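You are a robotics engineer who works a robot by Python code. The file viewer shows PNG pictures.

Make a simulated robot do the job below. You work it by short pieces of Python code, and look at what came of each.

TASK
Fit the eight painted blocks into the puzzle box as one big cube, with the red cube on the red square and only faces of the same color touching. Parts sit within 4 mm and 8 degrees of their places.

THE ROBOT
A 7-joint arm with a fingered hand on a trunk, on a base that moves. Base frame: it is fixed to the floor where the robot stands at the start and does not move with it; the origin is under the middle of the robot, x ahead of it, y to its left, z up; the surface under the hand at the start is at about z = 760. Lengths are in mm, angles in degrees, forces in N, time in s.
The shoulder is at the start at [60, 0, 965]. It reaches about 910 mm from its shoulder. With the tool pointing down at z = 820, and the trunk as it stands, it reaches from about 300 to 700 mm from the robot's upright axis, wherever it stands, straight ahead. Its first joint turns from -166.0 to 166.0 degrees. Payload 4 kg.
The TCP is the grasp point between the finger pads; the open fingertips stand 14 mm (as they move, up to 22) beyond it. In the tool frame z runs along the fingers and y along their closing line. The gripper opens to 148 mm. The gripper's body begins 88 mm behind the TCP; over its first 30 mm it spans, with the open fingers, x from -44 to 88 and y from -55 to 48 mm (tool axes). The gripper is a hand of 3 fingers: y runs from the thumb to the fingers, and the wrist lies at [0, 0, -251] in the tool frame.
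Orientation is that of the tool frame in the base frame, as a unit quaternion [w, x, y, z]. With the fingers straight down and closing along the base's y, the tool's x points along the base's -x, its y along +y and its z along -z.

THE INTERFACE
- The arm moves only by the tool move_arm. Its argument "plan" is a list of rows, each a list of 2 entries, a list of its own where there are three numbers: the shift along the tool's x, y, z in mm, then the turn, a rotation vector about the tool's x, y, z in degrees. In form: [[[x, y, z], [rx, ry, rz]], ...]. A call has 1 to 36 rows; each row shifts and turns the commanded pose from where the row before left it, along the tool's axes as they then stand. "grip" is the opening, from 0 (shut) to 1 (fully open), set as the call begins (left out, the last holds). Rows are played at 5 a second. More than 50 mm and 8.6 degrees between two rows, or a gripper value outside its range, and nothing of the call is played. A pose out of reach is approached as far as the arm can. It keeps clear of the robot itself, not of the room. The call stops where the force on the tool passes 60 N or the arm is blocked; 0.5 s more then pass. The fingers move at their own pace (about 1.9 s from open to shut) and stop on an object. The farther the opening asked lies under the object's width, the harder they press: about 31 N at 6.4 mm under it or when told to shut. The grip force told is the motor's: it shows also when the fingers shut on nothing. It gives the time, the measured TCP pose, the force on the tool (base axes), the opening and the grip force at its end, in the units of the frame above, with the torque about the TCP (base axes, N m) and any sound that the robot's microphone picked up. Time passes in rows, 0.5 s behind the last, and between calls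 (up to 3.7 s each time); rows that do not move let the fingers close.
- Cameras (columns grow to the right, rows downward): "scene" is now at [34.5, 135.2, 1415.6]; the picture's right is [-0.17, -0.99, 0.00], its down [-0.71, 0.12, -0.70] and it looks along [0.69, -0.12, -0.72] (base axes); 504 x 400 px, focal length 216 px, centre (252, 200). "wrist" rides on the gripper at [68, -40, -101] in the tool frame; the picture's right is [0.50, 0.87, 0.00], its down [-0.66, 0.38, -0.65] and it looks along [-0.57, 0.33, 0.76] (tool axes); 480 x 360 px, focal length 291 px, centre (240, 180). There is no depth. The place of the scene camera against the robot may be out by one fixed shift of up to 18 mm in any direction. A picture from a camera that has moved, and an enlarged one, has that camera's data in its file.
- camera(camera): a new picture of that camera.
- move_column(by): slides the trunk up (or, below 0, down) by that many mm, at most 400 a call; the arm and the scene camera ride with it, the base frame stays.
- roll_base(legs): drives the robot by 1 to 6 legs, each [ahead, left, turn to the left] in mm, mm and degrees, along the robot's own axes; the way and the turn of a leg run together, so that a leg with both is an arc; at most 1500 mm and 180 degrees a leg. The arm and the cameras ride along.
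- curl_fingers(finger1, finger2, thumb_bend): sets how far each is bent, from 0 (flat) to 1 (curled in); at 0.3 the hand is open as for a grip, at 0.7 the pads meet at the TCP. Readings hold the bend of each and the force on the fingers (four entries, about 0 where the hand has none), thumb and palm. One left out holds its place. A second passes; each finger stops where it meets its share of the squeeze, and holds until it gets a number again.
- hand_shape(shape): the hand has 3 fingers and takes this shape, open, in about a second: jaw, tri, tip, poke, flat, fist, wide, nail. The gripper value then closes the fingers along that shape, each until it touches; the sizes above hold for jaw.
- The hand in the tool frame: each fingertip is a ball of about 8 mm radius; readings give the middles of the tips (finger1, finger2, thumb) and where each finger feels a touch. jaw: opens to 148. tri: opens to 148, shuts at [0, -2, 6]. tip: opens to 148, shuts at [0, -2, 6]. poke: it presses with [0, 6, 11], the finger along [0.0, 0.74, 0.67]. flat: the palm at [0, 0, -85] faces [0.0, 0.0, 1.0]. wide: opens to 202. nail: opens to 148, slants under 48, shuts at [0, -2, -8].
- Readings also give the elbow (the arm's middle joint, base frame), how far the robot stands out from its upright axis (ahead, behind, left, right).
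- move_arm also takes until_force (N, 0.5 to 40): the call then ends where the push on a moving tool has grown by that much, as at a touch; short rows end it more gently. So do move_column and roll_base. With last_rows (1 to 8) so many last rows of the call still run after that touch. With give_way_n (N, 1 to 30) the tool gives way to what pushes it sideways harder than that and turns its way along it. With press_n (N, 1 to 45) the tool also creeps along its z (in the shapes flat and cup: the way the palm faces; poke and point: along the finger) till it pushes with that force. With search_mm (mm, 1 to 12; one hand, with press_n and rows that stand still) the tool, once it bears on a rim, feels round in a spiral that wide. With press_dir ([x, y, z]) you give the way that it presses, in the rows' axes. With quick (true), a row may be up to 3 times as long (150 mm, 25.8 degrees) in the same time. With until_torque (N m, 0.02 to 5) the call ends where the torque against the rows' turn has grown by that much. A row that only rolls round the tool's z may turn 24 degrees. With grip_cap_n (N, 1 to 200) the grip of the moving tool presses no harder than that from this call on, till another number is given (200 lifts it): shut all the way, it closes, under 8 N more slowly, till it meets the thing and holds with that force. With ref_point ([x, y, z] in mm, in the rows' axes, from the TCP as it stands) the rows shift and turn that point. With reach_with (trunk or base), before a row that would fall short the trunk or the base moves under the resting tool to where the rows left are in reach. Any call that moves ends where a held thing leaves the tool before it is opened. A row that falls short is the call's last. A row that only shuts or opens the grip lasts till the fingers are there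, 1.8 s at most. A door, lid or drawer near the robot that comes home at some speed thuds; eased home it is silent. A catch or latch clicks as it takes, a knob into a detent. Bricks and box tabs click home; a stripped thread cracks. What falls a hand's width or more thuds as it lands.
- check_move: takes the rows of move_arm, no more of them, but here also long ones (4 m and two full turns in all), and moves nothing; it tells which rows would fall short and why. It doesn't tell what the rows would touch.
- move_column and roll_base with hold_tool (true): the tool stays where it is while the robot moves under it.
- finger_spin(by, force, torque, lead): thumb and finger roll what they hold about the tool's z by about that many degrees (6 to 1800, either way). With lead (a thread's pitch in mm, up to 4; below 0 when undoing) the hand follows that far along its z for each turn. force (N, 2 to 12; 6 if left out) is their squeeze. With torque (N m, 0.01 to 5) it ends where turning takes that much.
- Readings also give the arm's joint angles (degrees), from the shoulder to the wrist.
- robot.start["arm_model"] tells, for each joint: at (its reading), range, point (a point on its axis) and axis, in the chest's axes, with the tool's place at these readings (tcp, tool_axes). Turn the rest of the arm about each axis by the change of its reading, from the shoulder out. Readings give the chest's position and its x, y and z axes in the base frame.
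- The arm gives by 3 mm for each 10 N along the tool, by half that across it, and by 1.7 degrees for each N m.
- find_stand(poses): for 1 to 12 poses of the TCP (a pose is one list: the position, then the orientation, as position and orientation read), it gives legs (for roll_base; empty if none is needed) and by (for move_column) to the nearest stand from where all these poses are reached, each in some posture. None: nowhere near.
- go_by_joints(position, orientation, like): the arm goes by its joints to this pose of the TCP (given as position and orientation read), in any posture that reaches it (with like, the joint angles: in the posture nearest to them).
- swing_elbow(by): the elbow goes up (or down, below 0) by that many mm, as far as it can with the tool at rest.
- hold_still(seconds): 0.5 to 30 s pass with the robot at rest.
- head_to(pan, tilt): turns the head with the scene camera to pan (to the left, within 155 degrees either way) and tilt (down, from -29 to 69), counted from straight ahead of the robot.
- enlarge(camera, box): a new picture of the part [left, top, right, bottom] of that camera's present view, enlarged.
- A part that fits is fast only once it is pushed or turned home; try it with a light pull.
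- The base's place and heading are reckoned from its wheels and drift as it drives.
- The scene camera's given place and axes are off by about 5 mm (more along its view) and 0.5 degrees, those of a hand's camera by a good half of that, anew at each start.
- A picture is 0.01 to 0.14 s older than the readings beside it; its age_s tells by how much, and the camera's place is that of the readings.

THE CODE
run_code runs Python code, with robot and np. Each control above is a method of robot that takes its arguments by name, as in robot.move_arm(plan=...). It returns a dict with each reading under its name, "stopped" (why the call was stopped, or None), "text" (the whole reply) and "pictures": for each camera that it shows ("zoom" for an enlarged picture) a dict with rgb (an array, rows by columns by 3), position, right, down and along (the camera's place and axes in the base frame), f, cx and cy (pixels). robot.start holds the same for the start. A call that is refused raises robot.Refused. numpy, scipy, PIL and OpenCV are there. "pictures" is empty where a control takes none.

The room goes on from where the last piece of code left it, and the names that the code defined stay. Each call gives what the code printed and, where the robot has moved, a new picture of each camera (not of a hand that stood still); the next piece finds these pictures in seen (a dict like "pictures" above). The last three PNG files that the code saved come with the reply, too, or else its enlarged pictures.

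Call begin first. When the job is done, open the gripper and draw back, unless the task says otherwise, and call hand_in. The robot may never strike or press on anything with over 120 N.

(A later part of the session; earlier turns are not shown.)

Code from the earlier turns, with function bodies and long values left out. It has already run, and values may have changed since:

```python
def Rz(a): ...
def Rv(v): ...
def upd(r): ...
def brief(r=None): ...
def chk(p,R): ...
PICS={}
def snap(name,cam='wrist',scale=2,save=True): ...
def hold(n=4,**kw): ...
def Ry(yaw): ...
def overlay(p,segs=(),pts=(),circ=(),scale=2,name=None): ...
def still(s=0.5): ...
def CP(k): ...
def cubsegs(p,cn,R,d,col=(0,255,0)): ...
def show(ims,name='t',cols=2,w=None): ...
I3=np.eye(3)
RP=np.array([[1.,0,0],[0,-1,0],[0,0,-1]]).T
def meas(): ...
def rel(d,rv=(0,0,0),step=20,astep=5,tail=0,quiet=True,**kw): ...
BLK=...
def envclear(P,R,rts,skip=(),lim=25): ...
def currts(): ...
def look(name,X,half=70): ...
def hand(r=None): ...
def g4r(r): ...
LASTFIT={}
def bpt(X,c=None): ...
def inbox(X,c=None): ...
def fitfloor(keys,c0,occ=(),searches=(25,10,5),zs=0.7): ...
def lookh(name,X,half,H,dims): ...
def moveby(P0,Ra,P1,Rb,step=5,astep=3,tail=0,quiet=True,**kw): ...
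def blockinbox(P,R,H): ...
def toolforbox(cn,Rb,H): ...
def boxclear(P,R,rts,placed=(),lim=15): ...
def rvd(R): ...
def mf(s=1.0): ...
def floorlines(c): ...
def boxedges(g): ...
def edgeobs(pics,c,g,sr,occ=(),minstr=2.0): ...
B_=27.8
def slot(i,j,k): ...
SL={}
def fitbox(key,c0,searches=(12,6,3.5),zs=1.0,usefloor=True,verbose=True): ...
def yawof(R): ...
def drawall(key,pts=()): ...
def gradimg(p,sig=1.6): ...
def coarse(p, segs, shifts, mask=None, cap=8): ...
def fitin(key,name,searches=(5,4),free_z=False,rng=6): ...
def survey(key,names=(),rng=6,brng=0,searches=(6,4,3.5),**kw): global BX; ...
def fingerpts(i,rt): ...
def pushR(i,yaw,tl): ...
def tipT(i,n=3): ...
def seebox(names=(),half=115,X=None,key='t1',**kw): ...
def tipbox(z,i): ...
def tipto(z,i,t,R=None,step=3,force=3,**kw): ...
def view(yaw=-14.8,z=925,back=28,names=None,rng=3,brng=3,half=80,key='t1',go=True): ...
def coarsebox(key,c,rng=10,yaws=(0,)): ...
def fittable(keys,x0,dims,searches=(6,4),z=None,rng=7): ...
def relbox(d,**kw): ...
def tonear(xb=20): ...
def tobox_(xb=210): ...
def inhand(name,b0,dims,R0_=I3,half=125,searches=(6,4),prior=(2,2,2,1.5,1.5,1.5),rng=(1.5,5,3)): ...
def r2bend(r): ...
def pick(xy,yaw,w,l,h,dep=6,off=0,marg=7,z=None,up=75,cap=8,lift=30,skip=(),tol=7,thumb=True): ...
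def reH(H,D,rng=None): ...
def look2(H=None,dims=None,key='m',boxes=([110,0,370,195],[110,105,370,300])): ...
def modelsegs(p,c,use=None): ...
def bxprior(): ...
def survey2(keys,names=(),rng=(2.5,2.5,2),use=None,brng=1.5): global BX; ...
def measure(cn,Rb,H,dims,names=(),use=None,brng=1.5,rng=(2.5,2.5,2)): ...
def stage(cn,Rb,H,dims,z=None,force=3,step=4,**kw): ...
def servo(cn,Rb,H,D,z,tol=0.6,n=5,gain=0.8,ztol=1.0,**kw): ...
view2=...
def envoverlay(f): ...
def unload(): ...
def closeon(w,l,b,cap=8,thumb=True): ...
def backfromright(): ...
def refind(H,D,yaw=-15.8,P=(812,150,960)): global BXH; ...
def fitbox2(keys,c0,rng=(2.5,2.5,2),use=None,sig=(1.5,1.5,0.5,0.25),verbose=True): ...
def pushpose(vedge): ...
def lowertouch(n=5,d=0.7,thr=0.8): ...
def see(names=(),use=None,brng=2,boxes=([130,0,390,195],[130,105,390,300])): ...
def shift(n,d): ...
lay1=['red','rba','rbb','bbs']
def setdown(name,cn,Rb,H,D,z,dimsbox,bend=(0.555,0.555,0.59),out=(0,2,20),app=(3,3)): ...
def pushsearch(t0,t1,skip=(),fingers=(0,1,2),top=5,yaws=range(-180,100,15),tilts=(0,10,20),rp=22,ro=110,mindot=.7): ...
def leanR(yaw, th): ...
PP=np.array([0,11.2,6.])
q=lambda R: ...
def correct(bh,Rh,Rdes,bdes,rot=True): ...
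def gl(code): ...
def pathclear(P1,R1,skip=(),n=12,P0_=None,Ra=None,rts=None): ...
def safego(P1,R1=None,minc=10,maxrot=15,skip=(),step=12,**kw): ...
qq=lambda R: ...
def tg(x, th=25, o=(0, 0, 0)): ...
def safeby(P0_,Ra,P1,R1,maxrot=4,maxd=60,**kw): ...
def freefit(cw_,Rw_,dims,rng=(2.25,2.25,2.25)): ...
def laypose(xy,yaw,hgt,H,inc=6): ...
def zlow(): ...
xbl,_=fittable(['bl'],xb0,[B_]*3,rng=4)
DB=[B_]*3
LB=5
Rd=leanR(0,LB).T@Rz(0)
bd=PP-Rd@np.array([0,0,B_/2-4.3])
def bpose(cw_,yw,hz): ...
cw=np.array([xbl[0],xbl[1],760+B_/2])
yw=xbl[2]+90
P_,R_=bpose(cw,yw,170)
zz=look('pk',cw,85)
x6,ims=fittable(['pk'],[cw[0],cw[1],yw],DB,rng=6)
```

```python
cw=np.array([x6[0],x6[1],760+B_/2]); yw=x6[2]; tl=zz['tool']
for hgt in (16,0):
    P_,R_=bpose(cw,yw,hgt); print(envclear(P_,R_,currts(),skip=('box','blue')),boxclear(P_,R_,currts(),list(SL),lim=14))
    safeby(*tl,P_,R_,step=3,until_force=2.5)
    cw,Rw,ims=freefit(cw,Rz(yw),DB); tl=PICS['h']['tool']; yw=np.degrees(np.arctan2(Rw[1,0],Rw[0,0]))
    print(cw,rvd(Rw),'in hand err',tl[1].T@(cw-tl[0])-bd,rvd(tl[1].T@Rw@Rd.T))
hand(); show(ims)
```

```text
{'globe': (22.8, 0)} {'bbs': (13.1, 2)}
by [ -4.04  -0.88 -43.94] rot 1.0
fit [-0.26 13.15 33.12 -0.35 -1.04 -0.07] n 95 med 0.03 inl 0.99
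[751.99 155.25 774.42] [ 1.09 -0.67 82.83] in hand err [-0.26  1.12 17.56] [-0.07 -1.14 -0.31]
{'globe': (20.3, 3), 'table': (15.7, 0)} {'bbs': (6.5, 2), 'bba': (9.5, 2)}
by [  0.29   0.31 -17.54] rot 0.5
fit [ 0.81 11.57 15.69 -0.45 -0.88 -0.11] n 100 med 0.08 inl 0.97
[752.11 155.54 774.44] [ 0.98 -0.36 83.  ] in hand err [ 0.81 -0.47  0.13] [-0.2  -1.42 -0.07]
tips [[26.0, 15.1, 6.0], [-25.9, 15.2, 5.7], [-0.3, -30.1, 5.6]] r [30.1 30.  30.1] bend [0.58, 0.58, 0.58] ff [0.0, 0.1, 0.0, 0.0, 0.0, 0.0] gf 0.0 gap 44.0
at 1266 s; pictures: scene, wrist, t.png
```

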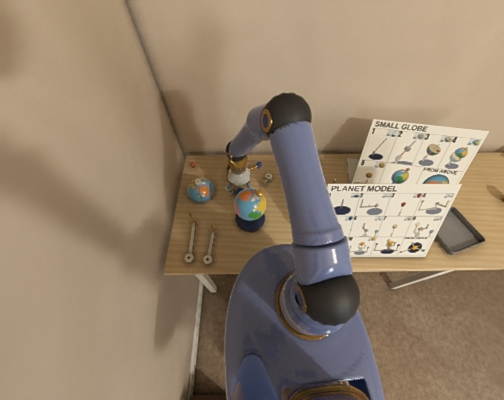

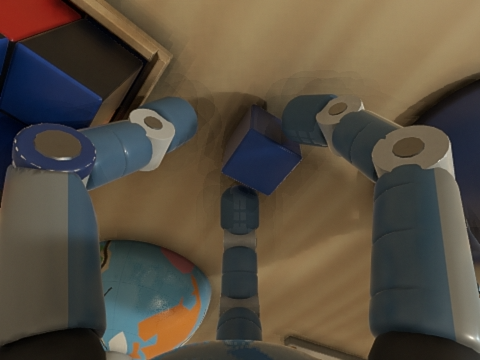

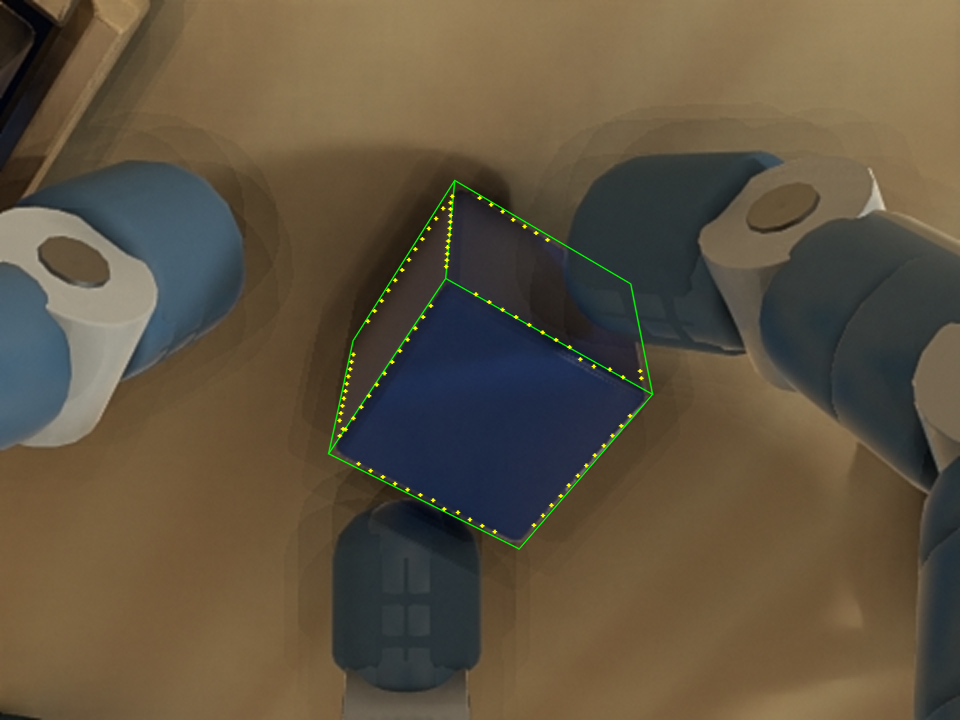

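```python
closeon(B_,B_,np.array([0,11.2,0]),8,True)
r=rel([0,0,20],step=4,until_force=3); hand()
Hb,ims=inhand('h',bd,DB,R0_=Rd,rng=(1.5,6,3)); print(Hb[:3]-bd,Hb[3:])
# express with block axes close to the tool axes
Rh=Rv(Hb[3:])@Rd@np.diag([-1.,1,-1]); H=np.r_[Hb[:3],rvd(Rh)]; print(H); show(ims)
```

```text
tips [[18.8, 7.5, 5.6], [-20.6, 8.7, 5.3], [0.6, -15.8, 3.8]] r [20.  22.2 15.8] bend [0.64, 0.62, 0.63] ff [5.1, 5.0, 0.1, 0.0, 0.0, 0.0] gf 6.0 gap 28.9
   touch: [[12.7, 8.3, 4.9], [-15.1, 8.3, 4.8], -]
tips [[18.5, 5.9, 5.2], [-19.5, 7.9, 5.3], [-0.1, -15.1, 3.2]] r [19.  20.8 15.1] bend [0.64, 0.63, 0.64] ff [7.4, 7.6, 0.0, 0.0, 1.6, 0.1] gf 9.1 gap 28.4
   touch: [[12.8, 6.2, 5.3], [-14.8, 7.8, 5.7], [-0.6, -9.5, 3.4]]
tips [[19.2, 7.5, 5.5], [-19.5, 7.9, 5.3], [-0.1, -15.1, 3.2]] r [20.4 20.8 15.1] bend [0.64, 0.63, 0.64] ff [7.6, 7.8, 0.0, 0.1, 1.5, 0.0] gf 8.6 gap 28.4
   touch: [[13.4, 6.9, 4.9], [-14.5, 8.4, 4.8], [0.4, -8.0, 2.9]]
fit [-1.22  6.03 15.41  2.82 -0.93 -2.86] n 60 med 0.08 inl 0.93
[-1.22 -6.01 -0.16] [ 2.82 -0.93 -2.86]
[-1.22  6.03 15.41 -2.18 -0.8  -2.89]
at 1276 s; pictures: scene, wrist, t.png
```

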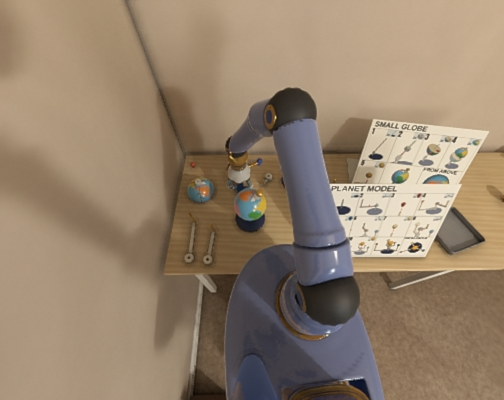

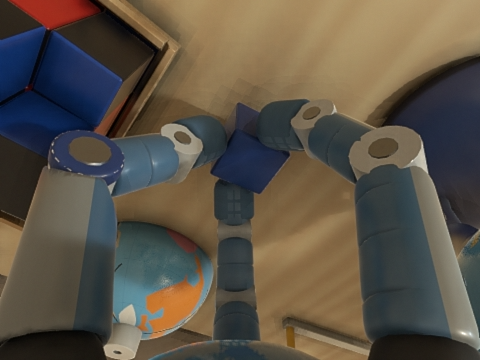

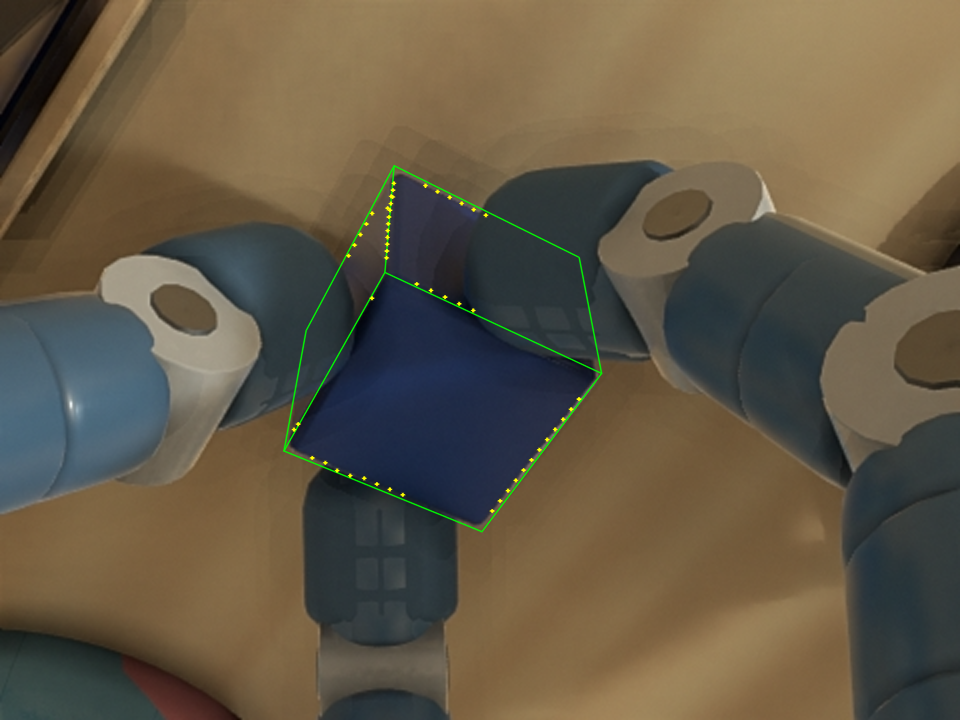

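```python
BLK.pop('blue',None); D=DB
P_,R_=meas()
safego(P_+[8,0,70],skip=('box',),minc=16,step=8,until_force=3)
safego([800,150,975],skip=('box',),minc=20,step=15)
safego([805,145,975],Ry(30),maxrot=60,skip=('box',),minc=20,step=15)
cn=np.array([57.1,59.1,55.9])
P_,R_=toolforbox(cn+[4,4,130],RP,H)
safego(P_,R_,maxrot=55,skip=('box',),minc=20,step=15)
H,ims0=reH(H,D); print(H); hand()
z,ims=stage(cn+[4,4,65],RP,H,D); show(ims0+ims[:1])
for hz in np.arange(8,20,.5):
    P_,R_=toolforbox(cn+[0,0,hz],RP,H); w_=boxclear(P_,R_,currts(),list(SL),lim=20)
    if min(v_[0] for v_ in w_.values())>0: print(hz,w_,envclear(P_,R_,currts(),skip=('box',),lim=50)); break
```

```text
rot 0.1 {'globe': (24.9, 0, np.float64(0.08))}
t 1281.0 stop None p [770.7, 154.2, 882.0] y [-0.99  0.12 -0.08] z [ 0.08 -0.02 -1.  ] F [-0.9, -0.1, 0.9] gap 28.3 gf 9.2 J [-4.7, 45.8, 17.6, 94.1, -23.8, 39.6, -137.5]
rot 0.1 {}
t 1283.9 stop None p [798.6, 149.2, 975.8] y [-0.99  0.12 -0.08] z [ 0.08 -0.02 -1.  ] F [-1.1, 1.0, 0.3] gap 27.0 gf 9.4 J [-1.3, 40.6, 21.7, 84.8, -20.4, 54.1, -143.0]
rot 53.1 {}
t 1287.0 stop None p [805.3, 144.0, 975.3] y [-0.5   0.86 -0.01] z [ 0.01  0.   -1.  ] F [0.1, 0.0, -0.2] gap 28.0 gf 8.9 J [-6.7, 42.8, 11.6, 78.4, -9.2, 59.3, -99.6]
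rot 49.1 {}
t 1290.2 stop None p [826.3, 139.3, 966.7] y [ 0.32  0.95 -0.03] z [-0.03 -0.02 -1.  ] F [0.5, 0.6, -0.3] gap 28.8 gf 9.2 J [-13.1, 48.1, 0.7, 69.0, -1.7, 64.7, -56.2]
fit [-0.93  6.1  14.97  0.46  0.01 -0.07] n 60 med 0.08 inl 1.0
[-0.93  6.1  14.97 -1.72 -0.77 -2.97]
tips [[18.2, 7.3, 5.0], [-20.3, 9.3, 5.2], [-0.1, -15.1, 3.2]] r [19.4 22.2 15.1] bend [0.64, 0.63, 0.64] ff [8.9, 8.9, 0.0, 0.0, 0.4, 0.0] gf 9.2 gap 28.8
   touch: [[12.4, 6.8, 5.6], [-15.3, 9.3, 4.9], [0.2, -8.4, 3.2]]
fine err [-0.31 -1.09  0.5 ] [ 0.06  0.09 -0.11] J [-14.3, 53.4, -1.3, 71.5, -0.2, 56.5, -56.9]
box [849.18 158.23 765.48 163.95] n 284 med 0.14 score 3.61
held err [-0.72 -1.41 -0.76] [0.07 0.12 0.25] u 46.4..74.4 v 47.7..75.7 zmin 106.2 {}
13.5 {'rbt': (5.9, 1), 'bbb': (0.2, 1), 'bba': (6.5, 0)} {}
at 1295 s; pictures: scene, wrist, t.png
```

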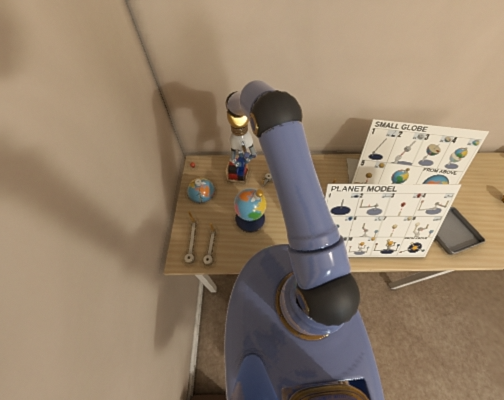

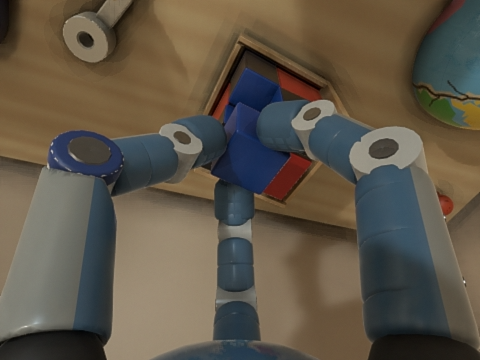

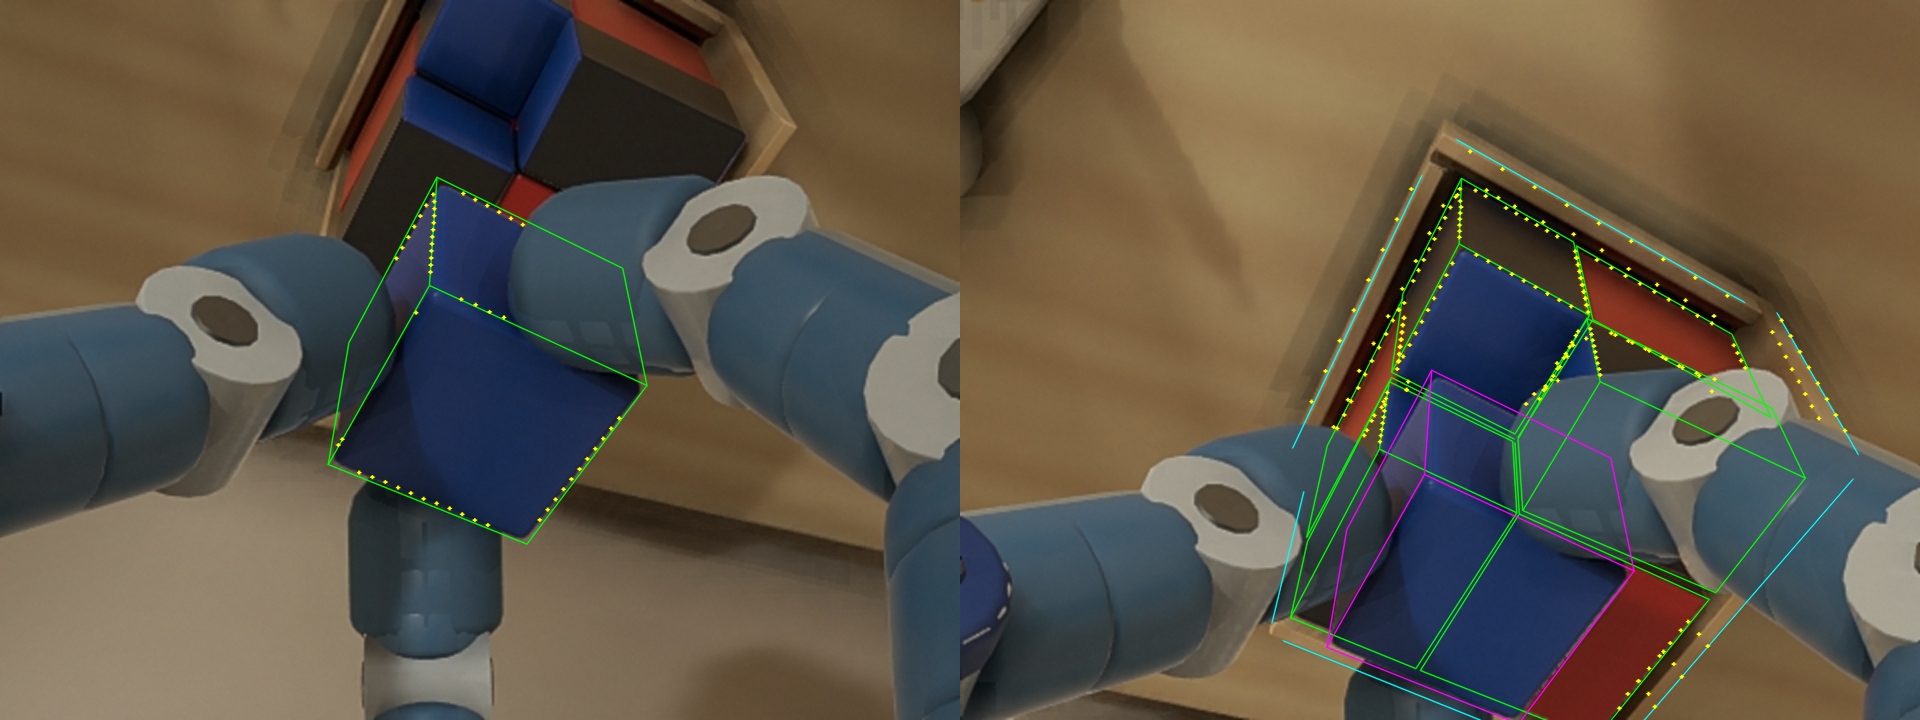

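```python
z,ims=stage(cn+[2,1.5,36],RP,H,D,z,step=5)
z,ims=stage(cn+[1,0.7,21],RP,H,D,z,step=2)
H,ims0=reH(H,D); print(H)
z,ims=servo(cn+[0.2,0,16.5],RP,H,D,z,tol=.7,n=3); hand(); show(ims0+ims[:1])
```

```text
box [850.37 157.51 766.67 163.87] n 233 med 0.14 score 3.54
held err [-0.33  2.2   0.93] [ 0.15  0.06 -0.25] u 44.8..72.7 v 48.8..76.8 zmin 78.9 {}
box [850.53 158.61 766.09 163.76] n 236 med 0.14 score 3.52
held err [-0.09 -1.31 -0.95] [0.17 0.03 0.38] u 44.0..72.0 v 44.5..72.5 zmin 62.0 {'bbb': (6.8, 1)}
fit [-0.08  5.66 13.7  -0.22 -0.16 -0.04] n 62 med 0.11 inl 1.0
[-0.08  5.66 13.7  -1.94 -0.94 -3.01]
box [850.75 157.77 765.75 163.82] n 218 med 0.15 score 3.43
held err [0.93 0.76 1.32] [-0.05  0.22 -0.02] u 44.3..72.2 v 45.9..73.8 zmin 59.8 {'bbb': (3.2, 1)}
t 1303.1 stop stopped in row 1: the force on the tool changed by as much as was asked; the commanded pose now lies on the row's line, as far along as the tool got p [830.7, 141.6, 854.0] y [ 0.33  0.94 -0.03] z [-0.02 -0.03 -1.  ] F [-2.1, 0.9, 0.7] gap 28.8 gf 9.1 J [-14.3, 59.2, -1.1, 69.5, -0.3, 52.8, -56.3]
box [850.33 158.01 766.49 163.92] n 219 med 0.13 score 3.46
held err [0.92 0.39 0.64] [-0.04  0.27 -0.13] u 44.2..72.2 v 45.6..73.4 zmin 59.1 {'bbb': (2.6, 1)}
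tips [[18.3, 5.4, 4.7], [-19.8, 8.0, 5.0], [0.6, -15.9, 3.1]] r [18.5 21.1 15.9] bend [0.64, 0.63, 0.63] ff [9.1, 8.4, 0.1, 0.0, 0.7, 0.1] gf 9.2 gap 28.8
   touch: [[12.9, 7.7, 4.5], [-14.3, 8.0, 4.7], [0.5, -7.7, 3.0]]
at 1304 s; pictures: scene, wrist, t.png
```

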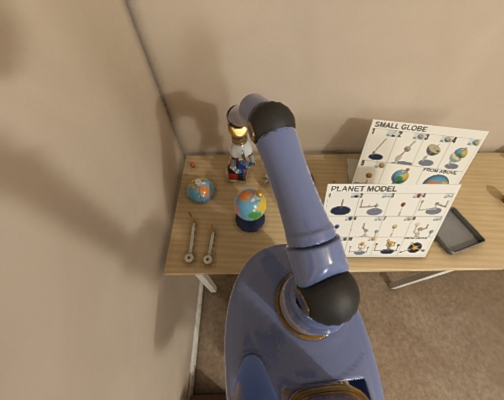

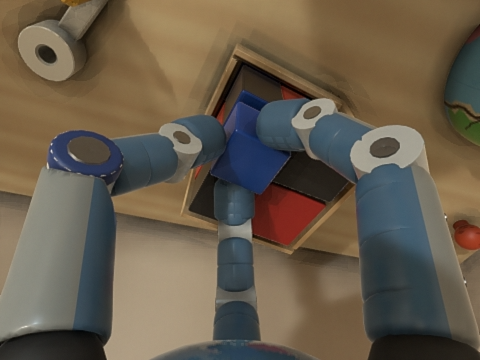

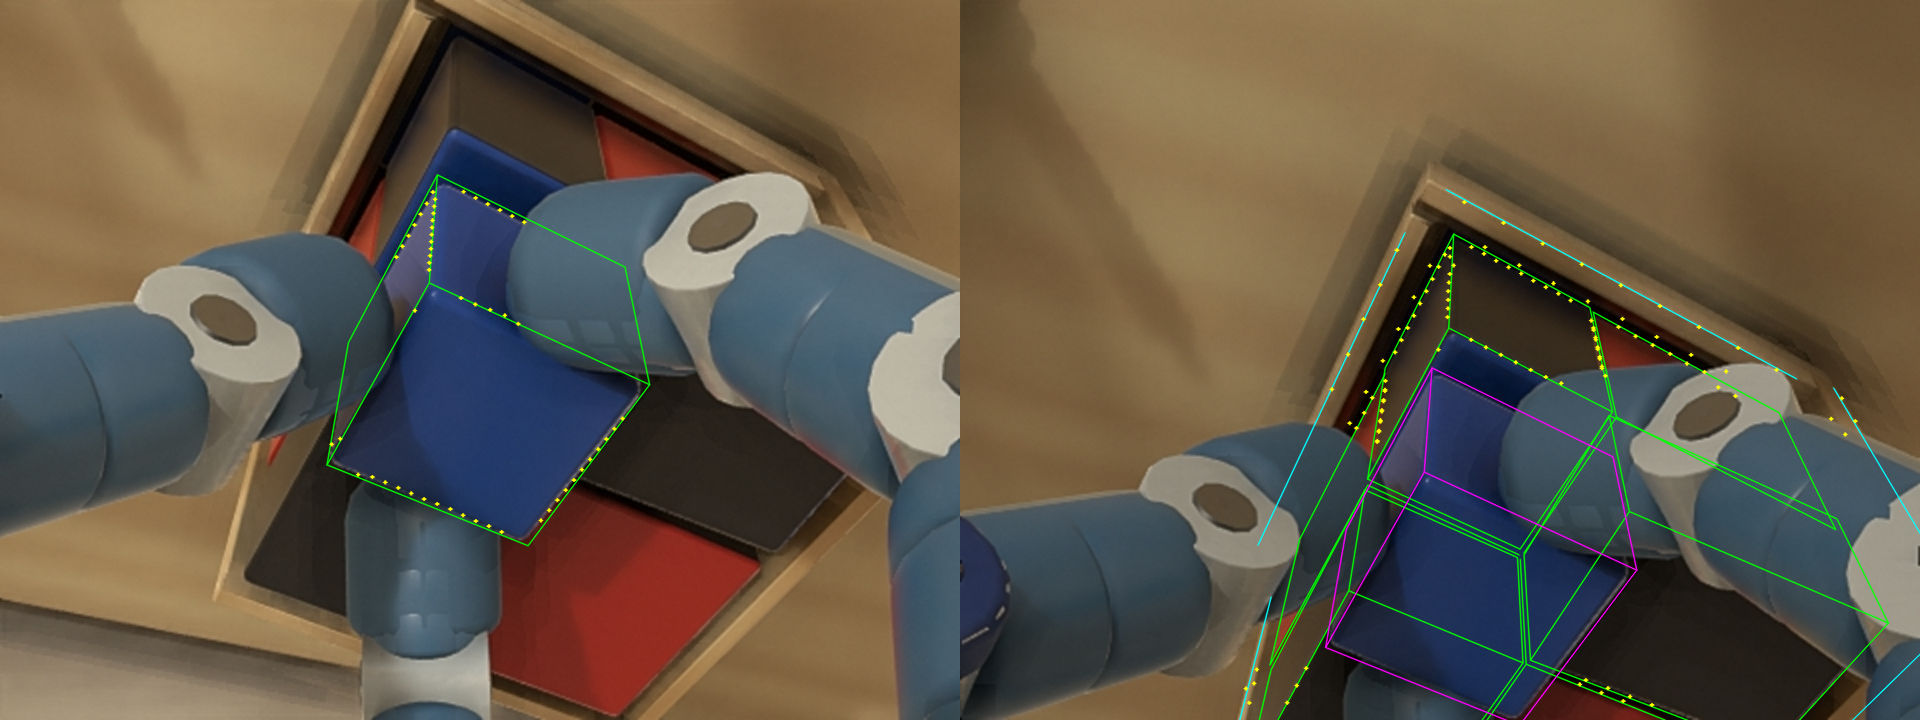

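```python
f_=mf(1.5); print(f_)
assert np.linalg.norm(f_)<1.0
relbox([-0.4,0,0])
ok=lowertouch(8,.7,thr=0.7); hand()
z,ims=measure(cn,RP,H,D); show(ims)
```

```text
[-1.3   0.1   0.66]
Traceback (most recent call last):
  File "code146", line 2, in <module>
    assert np.linalg.norm(f_)<1.0
           ^^^^^^^^^^^^^^^^^^^^^^
AssertionError
at 1305 s; pictures: scene, wrist
```

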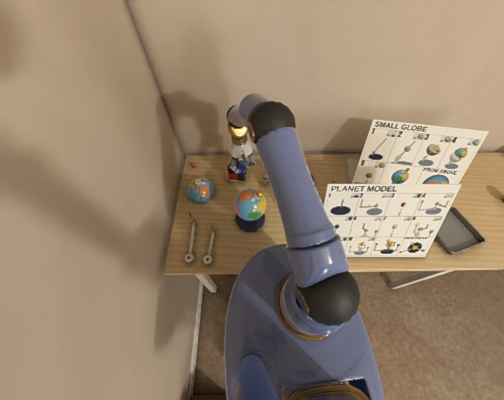

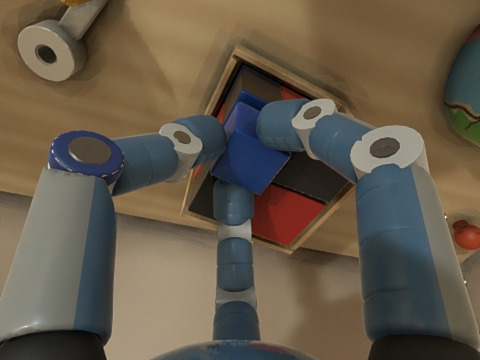

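```python
relbox([1.0,0,0]); print(mf(1.2)); hand()
z,ims=measure(cn,RP,H,D)
Hx,ims0=inhand('h',H[:3],D,R0_=Rv(H[3:]),rng=None,searches=(5,3.5),prior=(3,3,3,2,1.5,1.5),half=80); print(Hx); show(ims0+ims[:1])
```

```text
[-1.02  0.26 -0.33]
tips [[18.5, 6.4, 5.1], [-19.8, 8.0, 5.0], [0.7, -14.4, 3.0]] r [19.2 21.1 14.4] bend [0.64, 0.63, 0.63] ff [8.9, 8.1, 0.0, 0.0, 0.9, 0.0] gf 9.0 gap 29.2
   touch: [[13.0, 7.0, 4.9], [-14.9, 8.5, 4.8], [0.1, -8.7, 3.4]]
box [850.36 157.99 766.48 163.93] n 219 med 0.13 score 3.51
held err [ 1.6   0.13 17.51] [-0.02  0.25 -0.15] u 44.7..72.7 v 45.3..73.2 zmin 59.4 {'bbb': (2.9, 1)}
fit [-0.07  5.62 13.77  0.03 -0.    0.17] n 59 med 0.08 inl 1.0
[-0.07  5.62 13.77  0.03 -0.    0.17]
at 1308 s; pictures: scene, wrist, t.png
```

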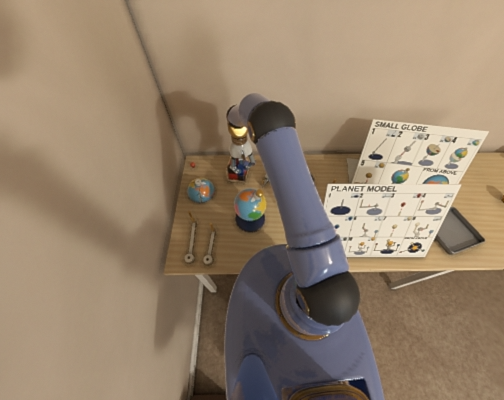

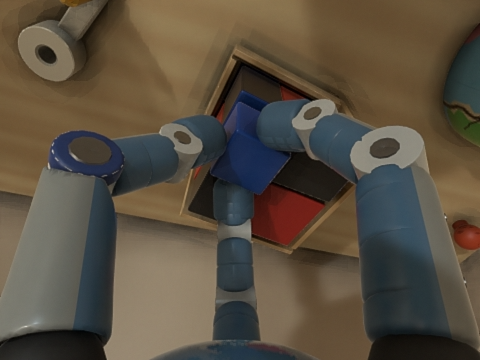

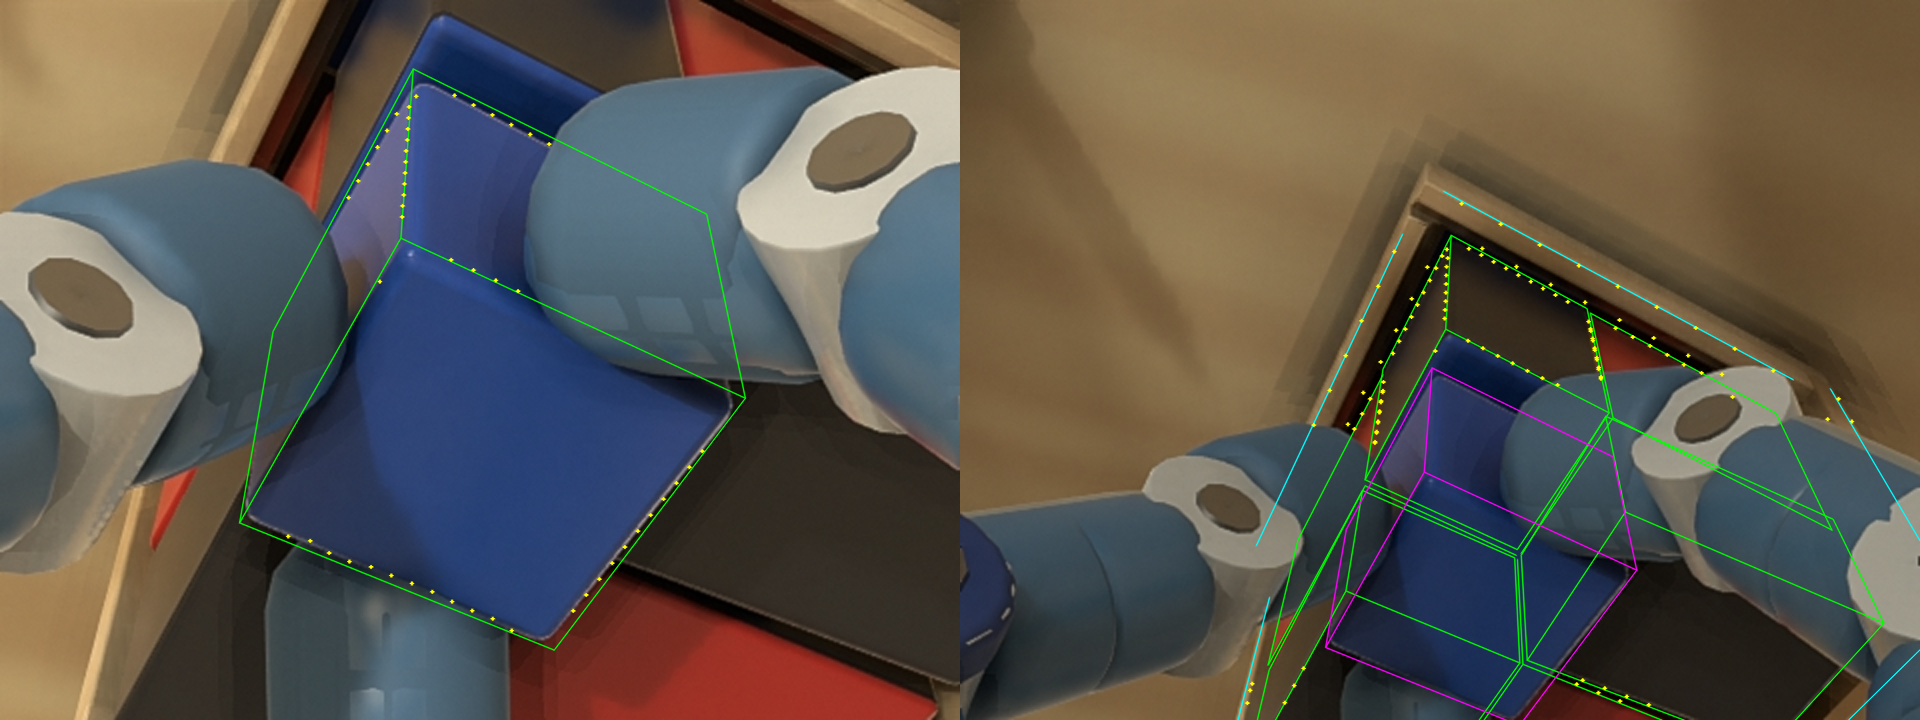

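```python
r=still(2.0); print(r['text'])
relbox([1.2,0,0]); r=still(2.0); print(r['mean force'],r['torque'],r['position']); hand()
```

```text
clock: 1310.1
position: [829.8, 141.9, 854.2]
orientation: [-0.009, 0.167, 0.986, -0.015]
force: [-0.7, 0.1, 0.1]
mean force: [-0.89, 0.14, -0.1]
torque: [0.01, 0.01, 0.01]
finger_gap: 28.9
grip_force: 8.8
shape: jaw
bend: [0.64, 0.63, 0.63]
finger forces: [8.6, 7.4, 0.0, 0.1, 0.9, 0.0]
fingertips: [[18.5, 6.4, 5.1], [-19.8, 8.0, 5.0], [0.7, -14.4, 3.0]]
touch: [[13.1, 7.0, 4.9], [-14.8, 8.3, 5.2], [0.3, -7.5, 2.1]]
joint angles: [-14.3, 59.2, -1.0, 69.6, -0.3, 52.9, -56.2]
elbow: [567.3, 83.1, 1276.9]
trunk travel left (down, up): [-571.0, 19.0]
robot x, y, heading: [210.7, 4.5, 0.4]
stands out: [686.0, 325.0, 328.0, 289.0]
chest position: [211.5, 4.1, 1135.7]
chest axes: [[0.9999, 0.0102, -0.0001], [-0.0102, 0.9999, -0.0001], [0.0, 0.0001, 1.0]]
head pan, tilt: [-5.1, 57.9]
[0.18, 0.03, 0.57] [-0.03, 0.01, 0.02] [829.4, 142.4, 853.8]
tips [[18.4, 7.1, 5.4], [-19.8, 8.0, 5.0], [0.7, -14.4, 3.0]] r [19.5 21.1 14.4] bend [0.64, 0.63, 0.64] ff [8.6, 8.9, 0.0, 0.1, 0.8, 0.0] gf 8.6 gap 28.2
   touch: [[12.9, 6.7, 5.4], [-15.2, 7.3, 6.9], [-0.4, -7.8, 3.3]]
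at 1313 s; pictures: scene, wrist
```

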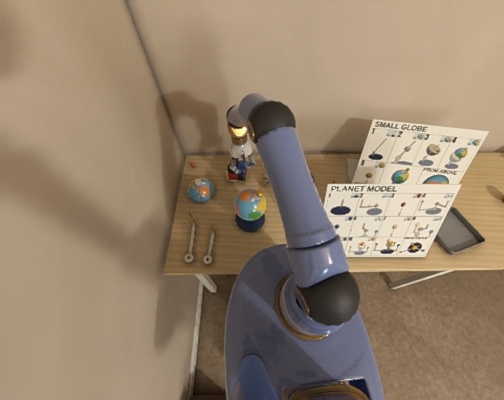

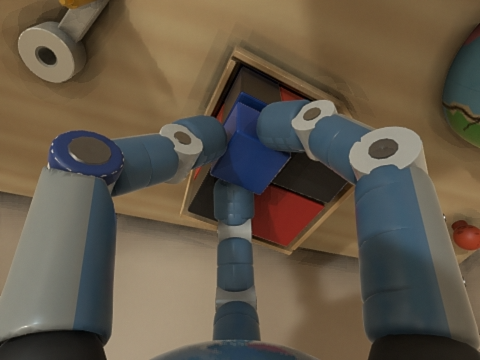

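```python
relbox([0,1.2,1.0]); print(mf(1.2))
hold(4,grip=0,grip_cap_n=5); hand(); print(mf(1.0))
H,ims0=reH(H,D); print(H)
hold(4,grip=0,grip_cap_n=3); hand(); print(mf(1.0))
H,ims0=reH(H,D); print(H)
z,ims=measure(cn,RP,H,D); show(ims0+ims[:1])
```

```text
[-0.08  0.08 -0.09]
tips [[18.1, 6.5, 5.4], [-20.8, 9.3, 5.7], [-0.4, -17.0, 3.6]] r [18.9 22.7 17. ] bend [0.64, 0.63, 0.63] ff [5.4, 5.3, 0.1, 0.0, 0.0, 0.0] gf 6.1 gap 29.2
   touch: [[12.5, 6.2, 4.8], [-15.1, 8.0, 5.2], -]
[-0.14 -0.1  -0.23]
fit [ 0.2   5.92 13.82 -0.44 -0.44  0.93] n 73 med 0.08 inl 1.0
[ 0.2   5.92 13.82 -2.37 -1.4  -2.09]
tips [[18.4, 8.0, 5.4], [-20.7, 9.5, 5.8], [-0.4, -18.7, 5.2]] r [19.9 22.7 18.7] bend [0.63, 0.62, 0.63] ff [3.4, 3.5, 0.0, 0.0, 0.1, 0.1] gf 3.0 gap 28.7
   touch: [[13.2, 8.2, 6.9], [-15.2, 10.5, 7.2], -]
[0.03 0.28 0.43]
fit [ 0.86  6.38 13.59  1.44 -0.44  0.5 ] n 81 med 0.11 inl 0.98
[ 0.86  6.38 13.59 -0.91 -1.83 -1.61]
box [849.18 157.88 766.78 163.68] n 245 med 0.13 score 3.62
held err [ 2.76  1.48 18.34] [ 0.9   1.09 -1.4 ] u 45.4..74.4 v 46.1..75.0 zmin 59.9 {'bbb': (3.6, 1)}
at 1322 s; pictures: scene, wrist, t.png
```

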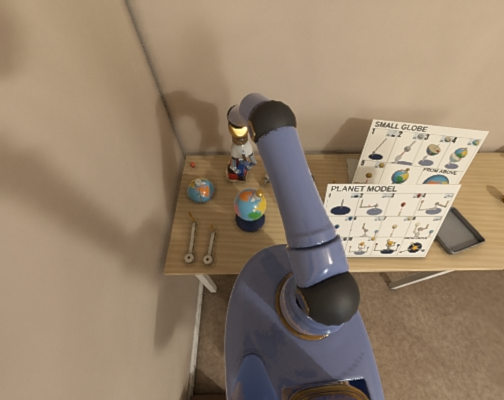

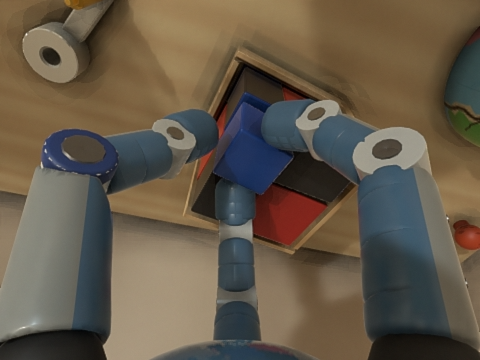

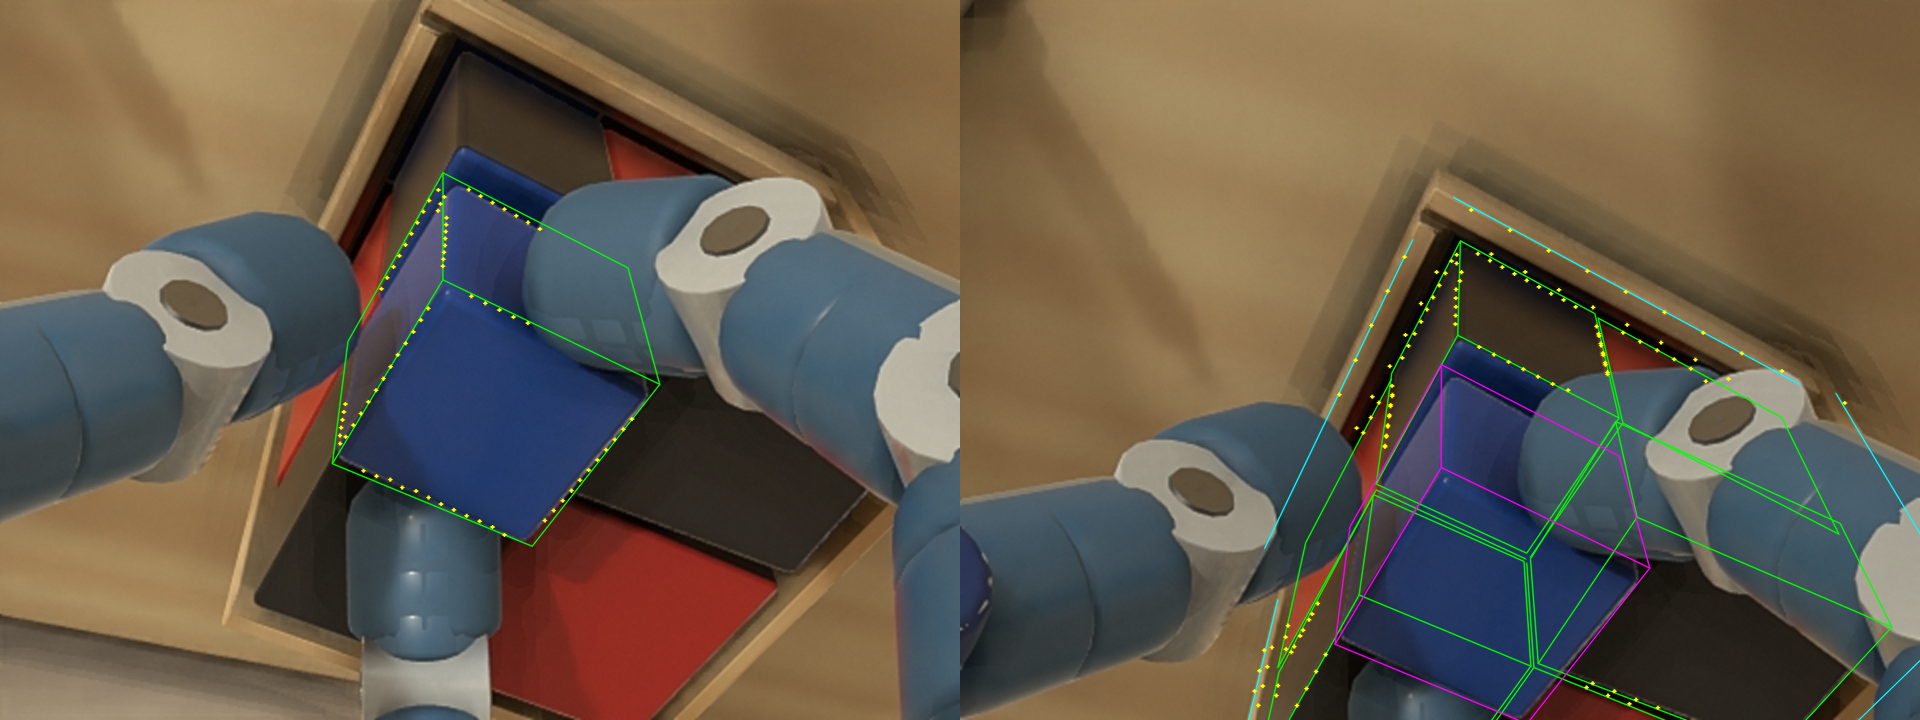

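```python
relbox([0,0,0.4])
r=upd(robot.curl_fingers(finger1=0.595,finger2=0.595,thumb_bend=0.62)); brief(); hand(); print([l for l in r['text'].split('\n') if 'sound' in l.lower() or 'heard' in l.lower()]); print(mf(1.0))
old=list(SL); SL['blue']=(np.array([57.8,57.8,55.9]),I3,np.array(DB))
z,ims=see(['blue'],use=old,brng=4); show(ims)
```

```text
t 1326.2 stop None p [828.0, 140.3, 853.9] y [ 0.33  0.94 -0.03] z [-0.02 -0.03 -1.  ] F [0.5, 0.2, -0.4] gap 26.8 gf 0.0 J [-14.2, 58.8, -1.0, 70.1, -0.4, 52.7, -56.3]
tips [[22.5, 11.8, 5.8], [-24.4, 12.7, 5.9], [0.2, -21.9, 5.9]] r [25.4 27.5 21.9] bend [0.61, 0.59, 0.62] ff [0.0, 0.0, 0.0, 0.1, 0.0, 0.0] gf 0.0 gap 26.8
[]
[0.32 0.06 0.14]
box [850.3  157.96 766.49 163.93] n 385 med 0.16 score 3.67
blue u 44.4..72.2 v 45.2..73.0 yaw 6.2 z 42.0 n 78 inl 0.72
at 1328 s; pictures: scene, wrist, t.png
```

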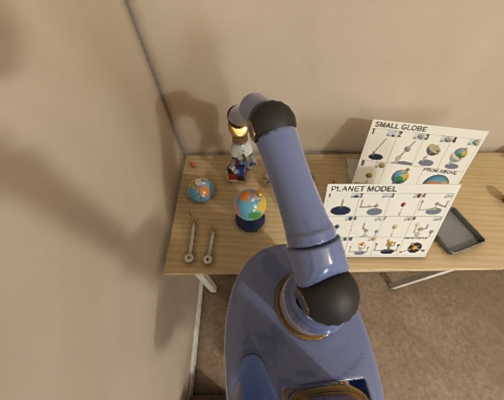

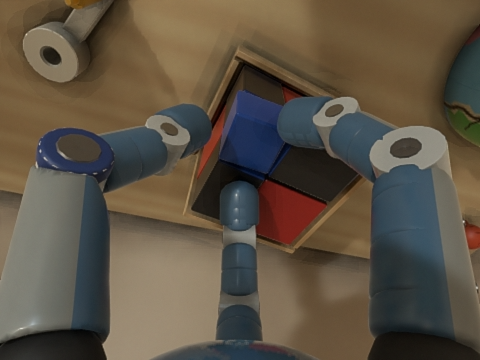

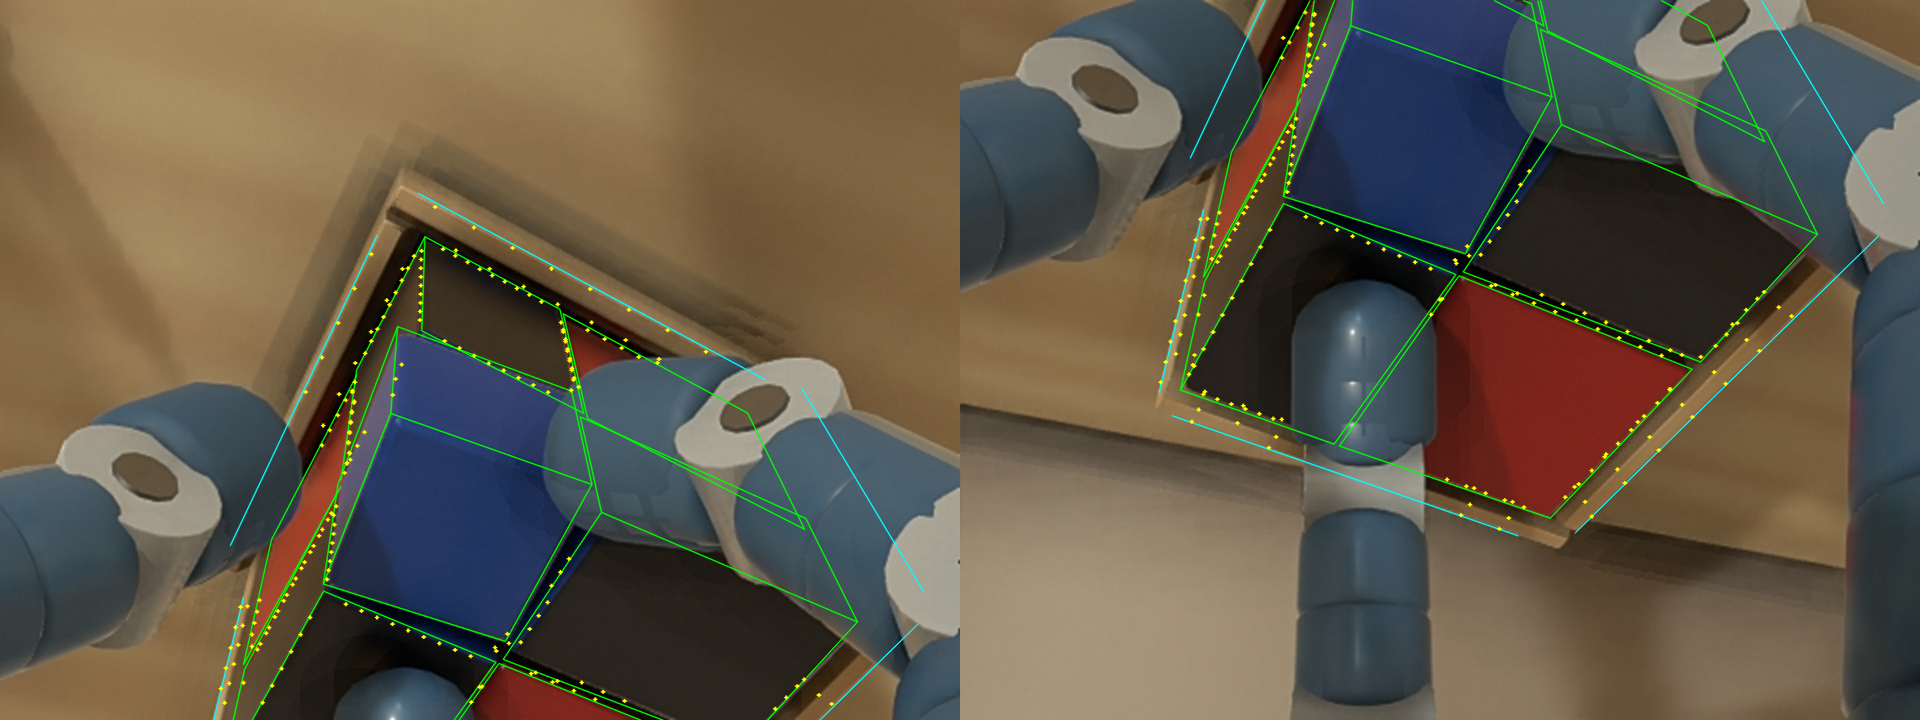

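```python
relbox([0,0,20],step=4,until_force=3); relbox([0,0,50],step=12); hold(5,grip=0.8,grip_cap_n=8)
top=['rbt','bbb','bba','blue']
ims=view2(yaw=-15,z=935,back=25,use=lay1+['rbt'],names=top,brng=3)
ims+=view2(yaw=-75,z=935,back=20,use=lay1+['rbt'],names=top,brng=3)
show(ims)
```

```text
box [849.79 158.09 766.15 164.04] n 281 med 0.14 score 3.8
rbt u 0.1..42.1 v 0.2..42.2 yaw 0.7 z 42.0 n 50 inl 0.98
bbb u -0.1..41.9 v 42.0..69.8 yaw 0.1 z 42.0 n 66 inl 0.79
bba u 44.2..72.0 v -0.3..41.7 yaw -1.3 z 42.0 n 80 inl 0.88
blue u 44.4..72.2 v 44.2..72.0 yaw 7.4 z 42.0 n 74 inl 0.72
box [850.01 157.11 766.38 163.85] n 174 med 0.15 score 3.71
rbt u 0.0..42.0 v 0.6..42.6 yaw 0.8 z 42.0 n 51 inl 1.0
bbb u -0.2..41.8 v 42.5..70.3 yaw 0.2 z 42.0 n 46 inl 1.0
bba u 44.4..72.2 v 0.6..42.6 yaw -0.5 z 42.0 n 76 inl 0.83
blue u 44.3..72.1 v 44.7..72.5 yaw 6.5 z 42.0 n 75 inl 0.8
at 1338 s; pictures: scene, wrist, t.png
```

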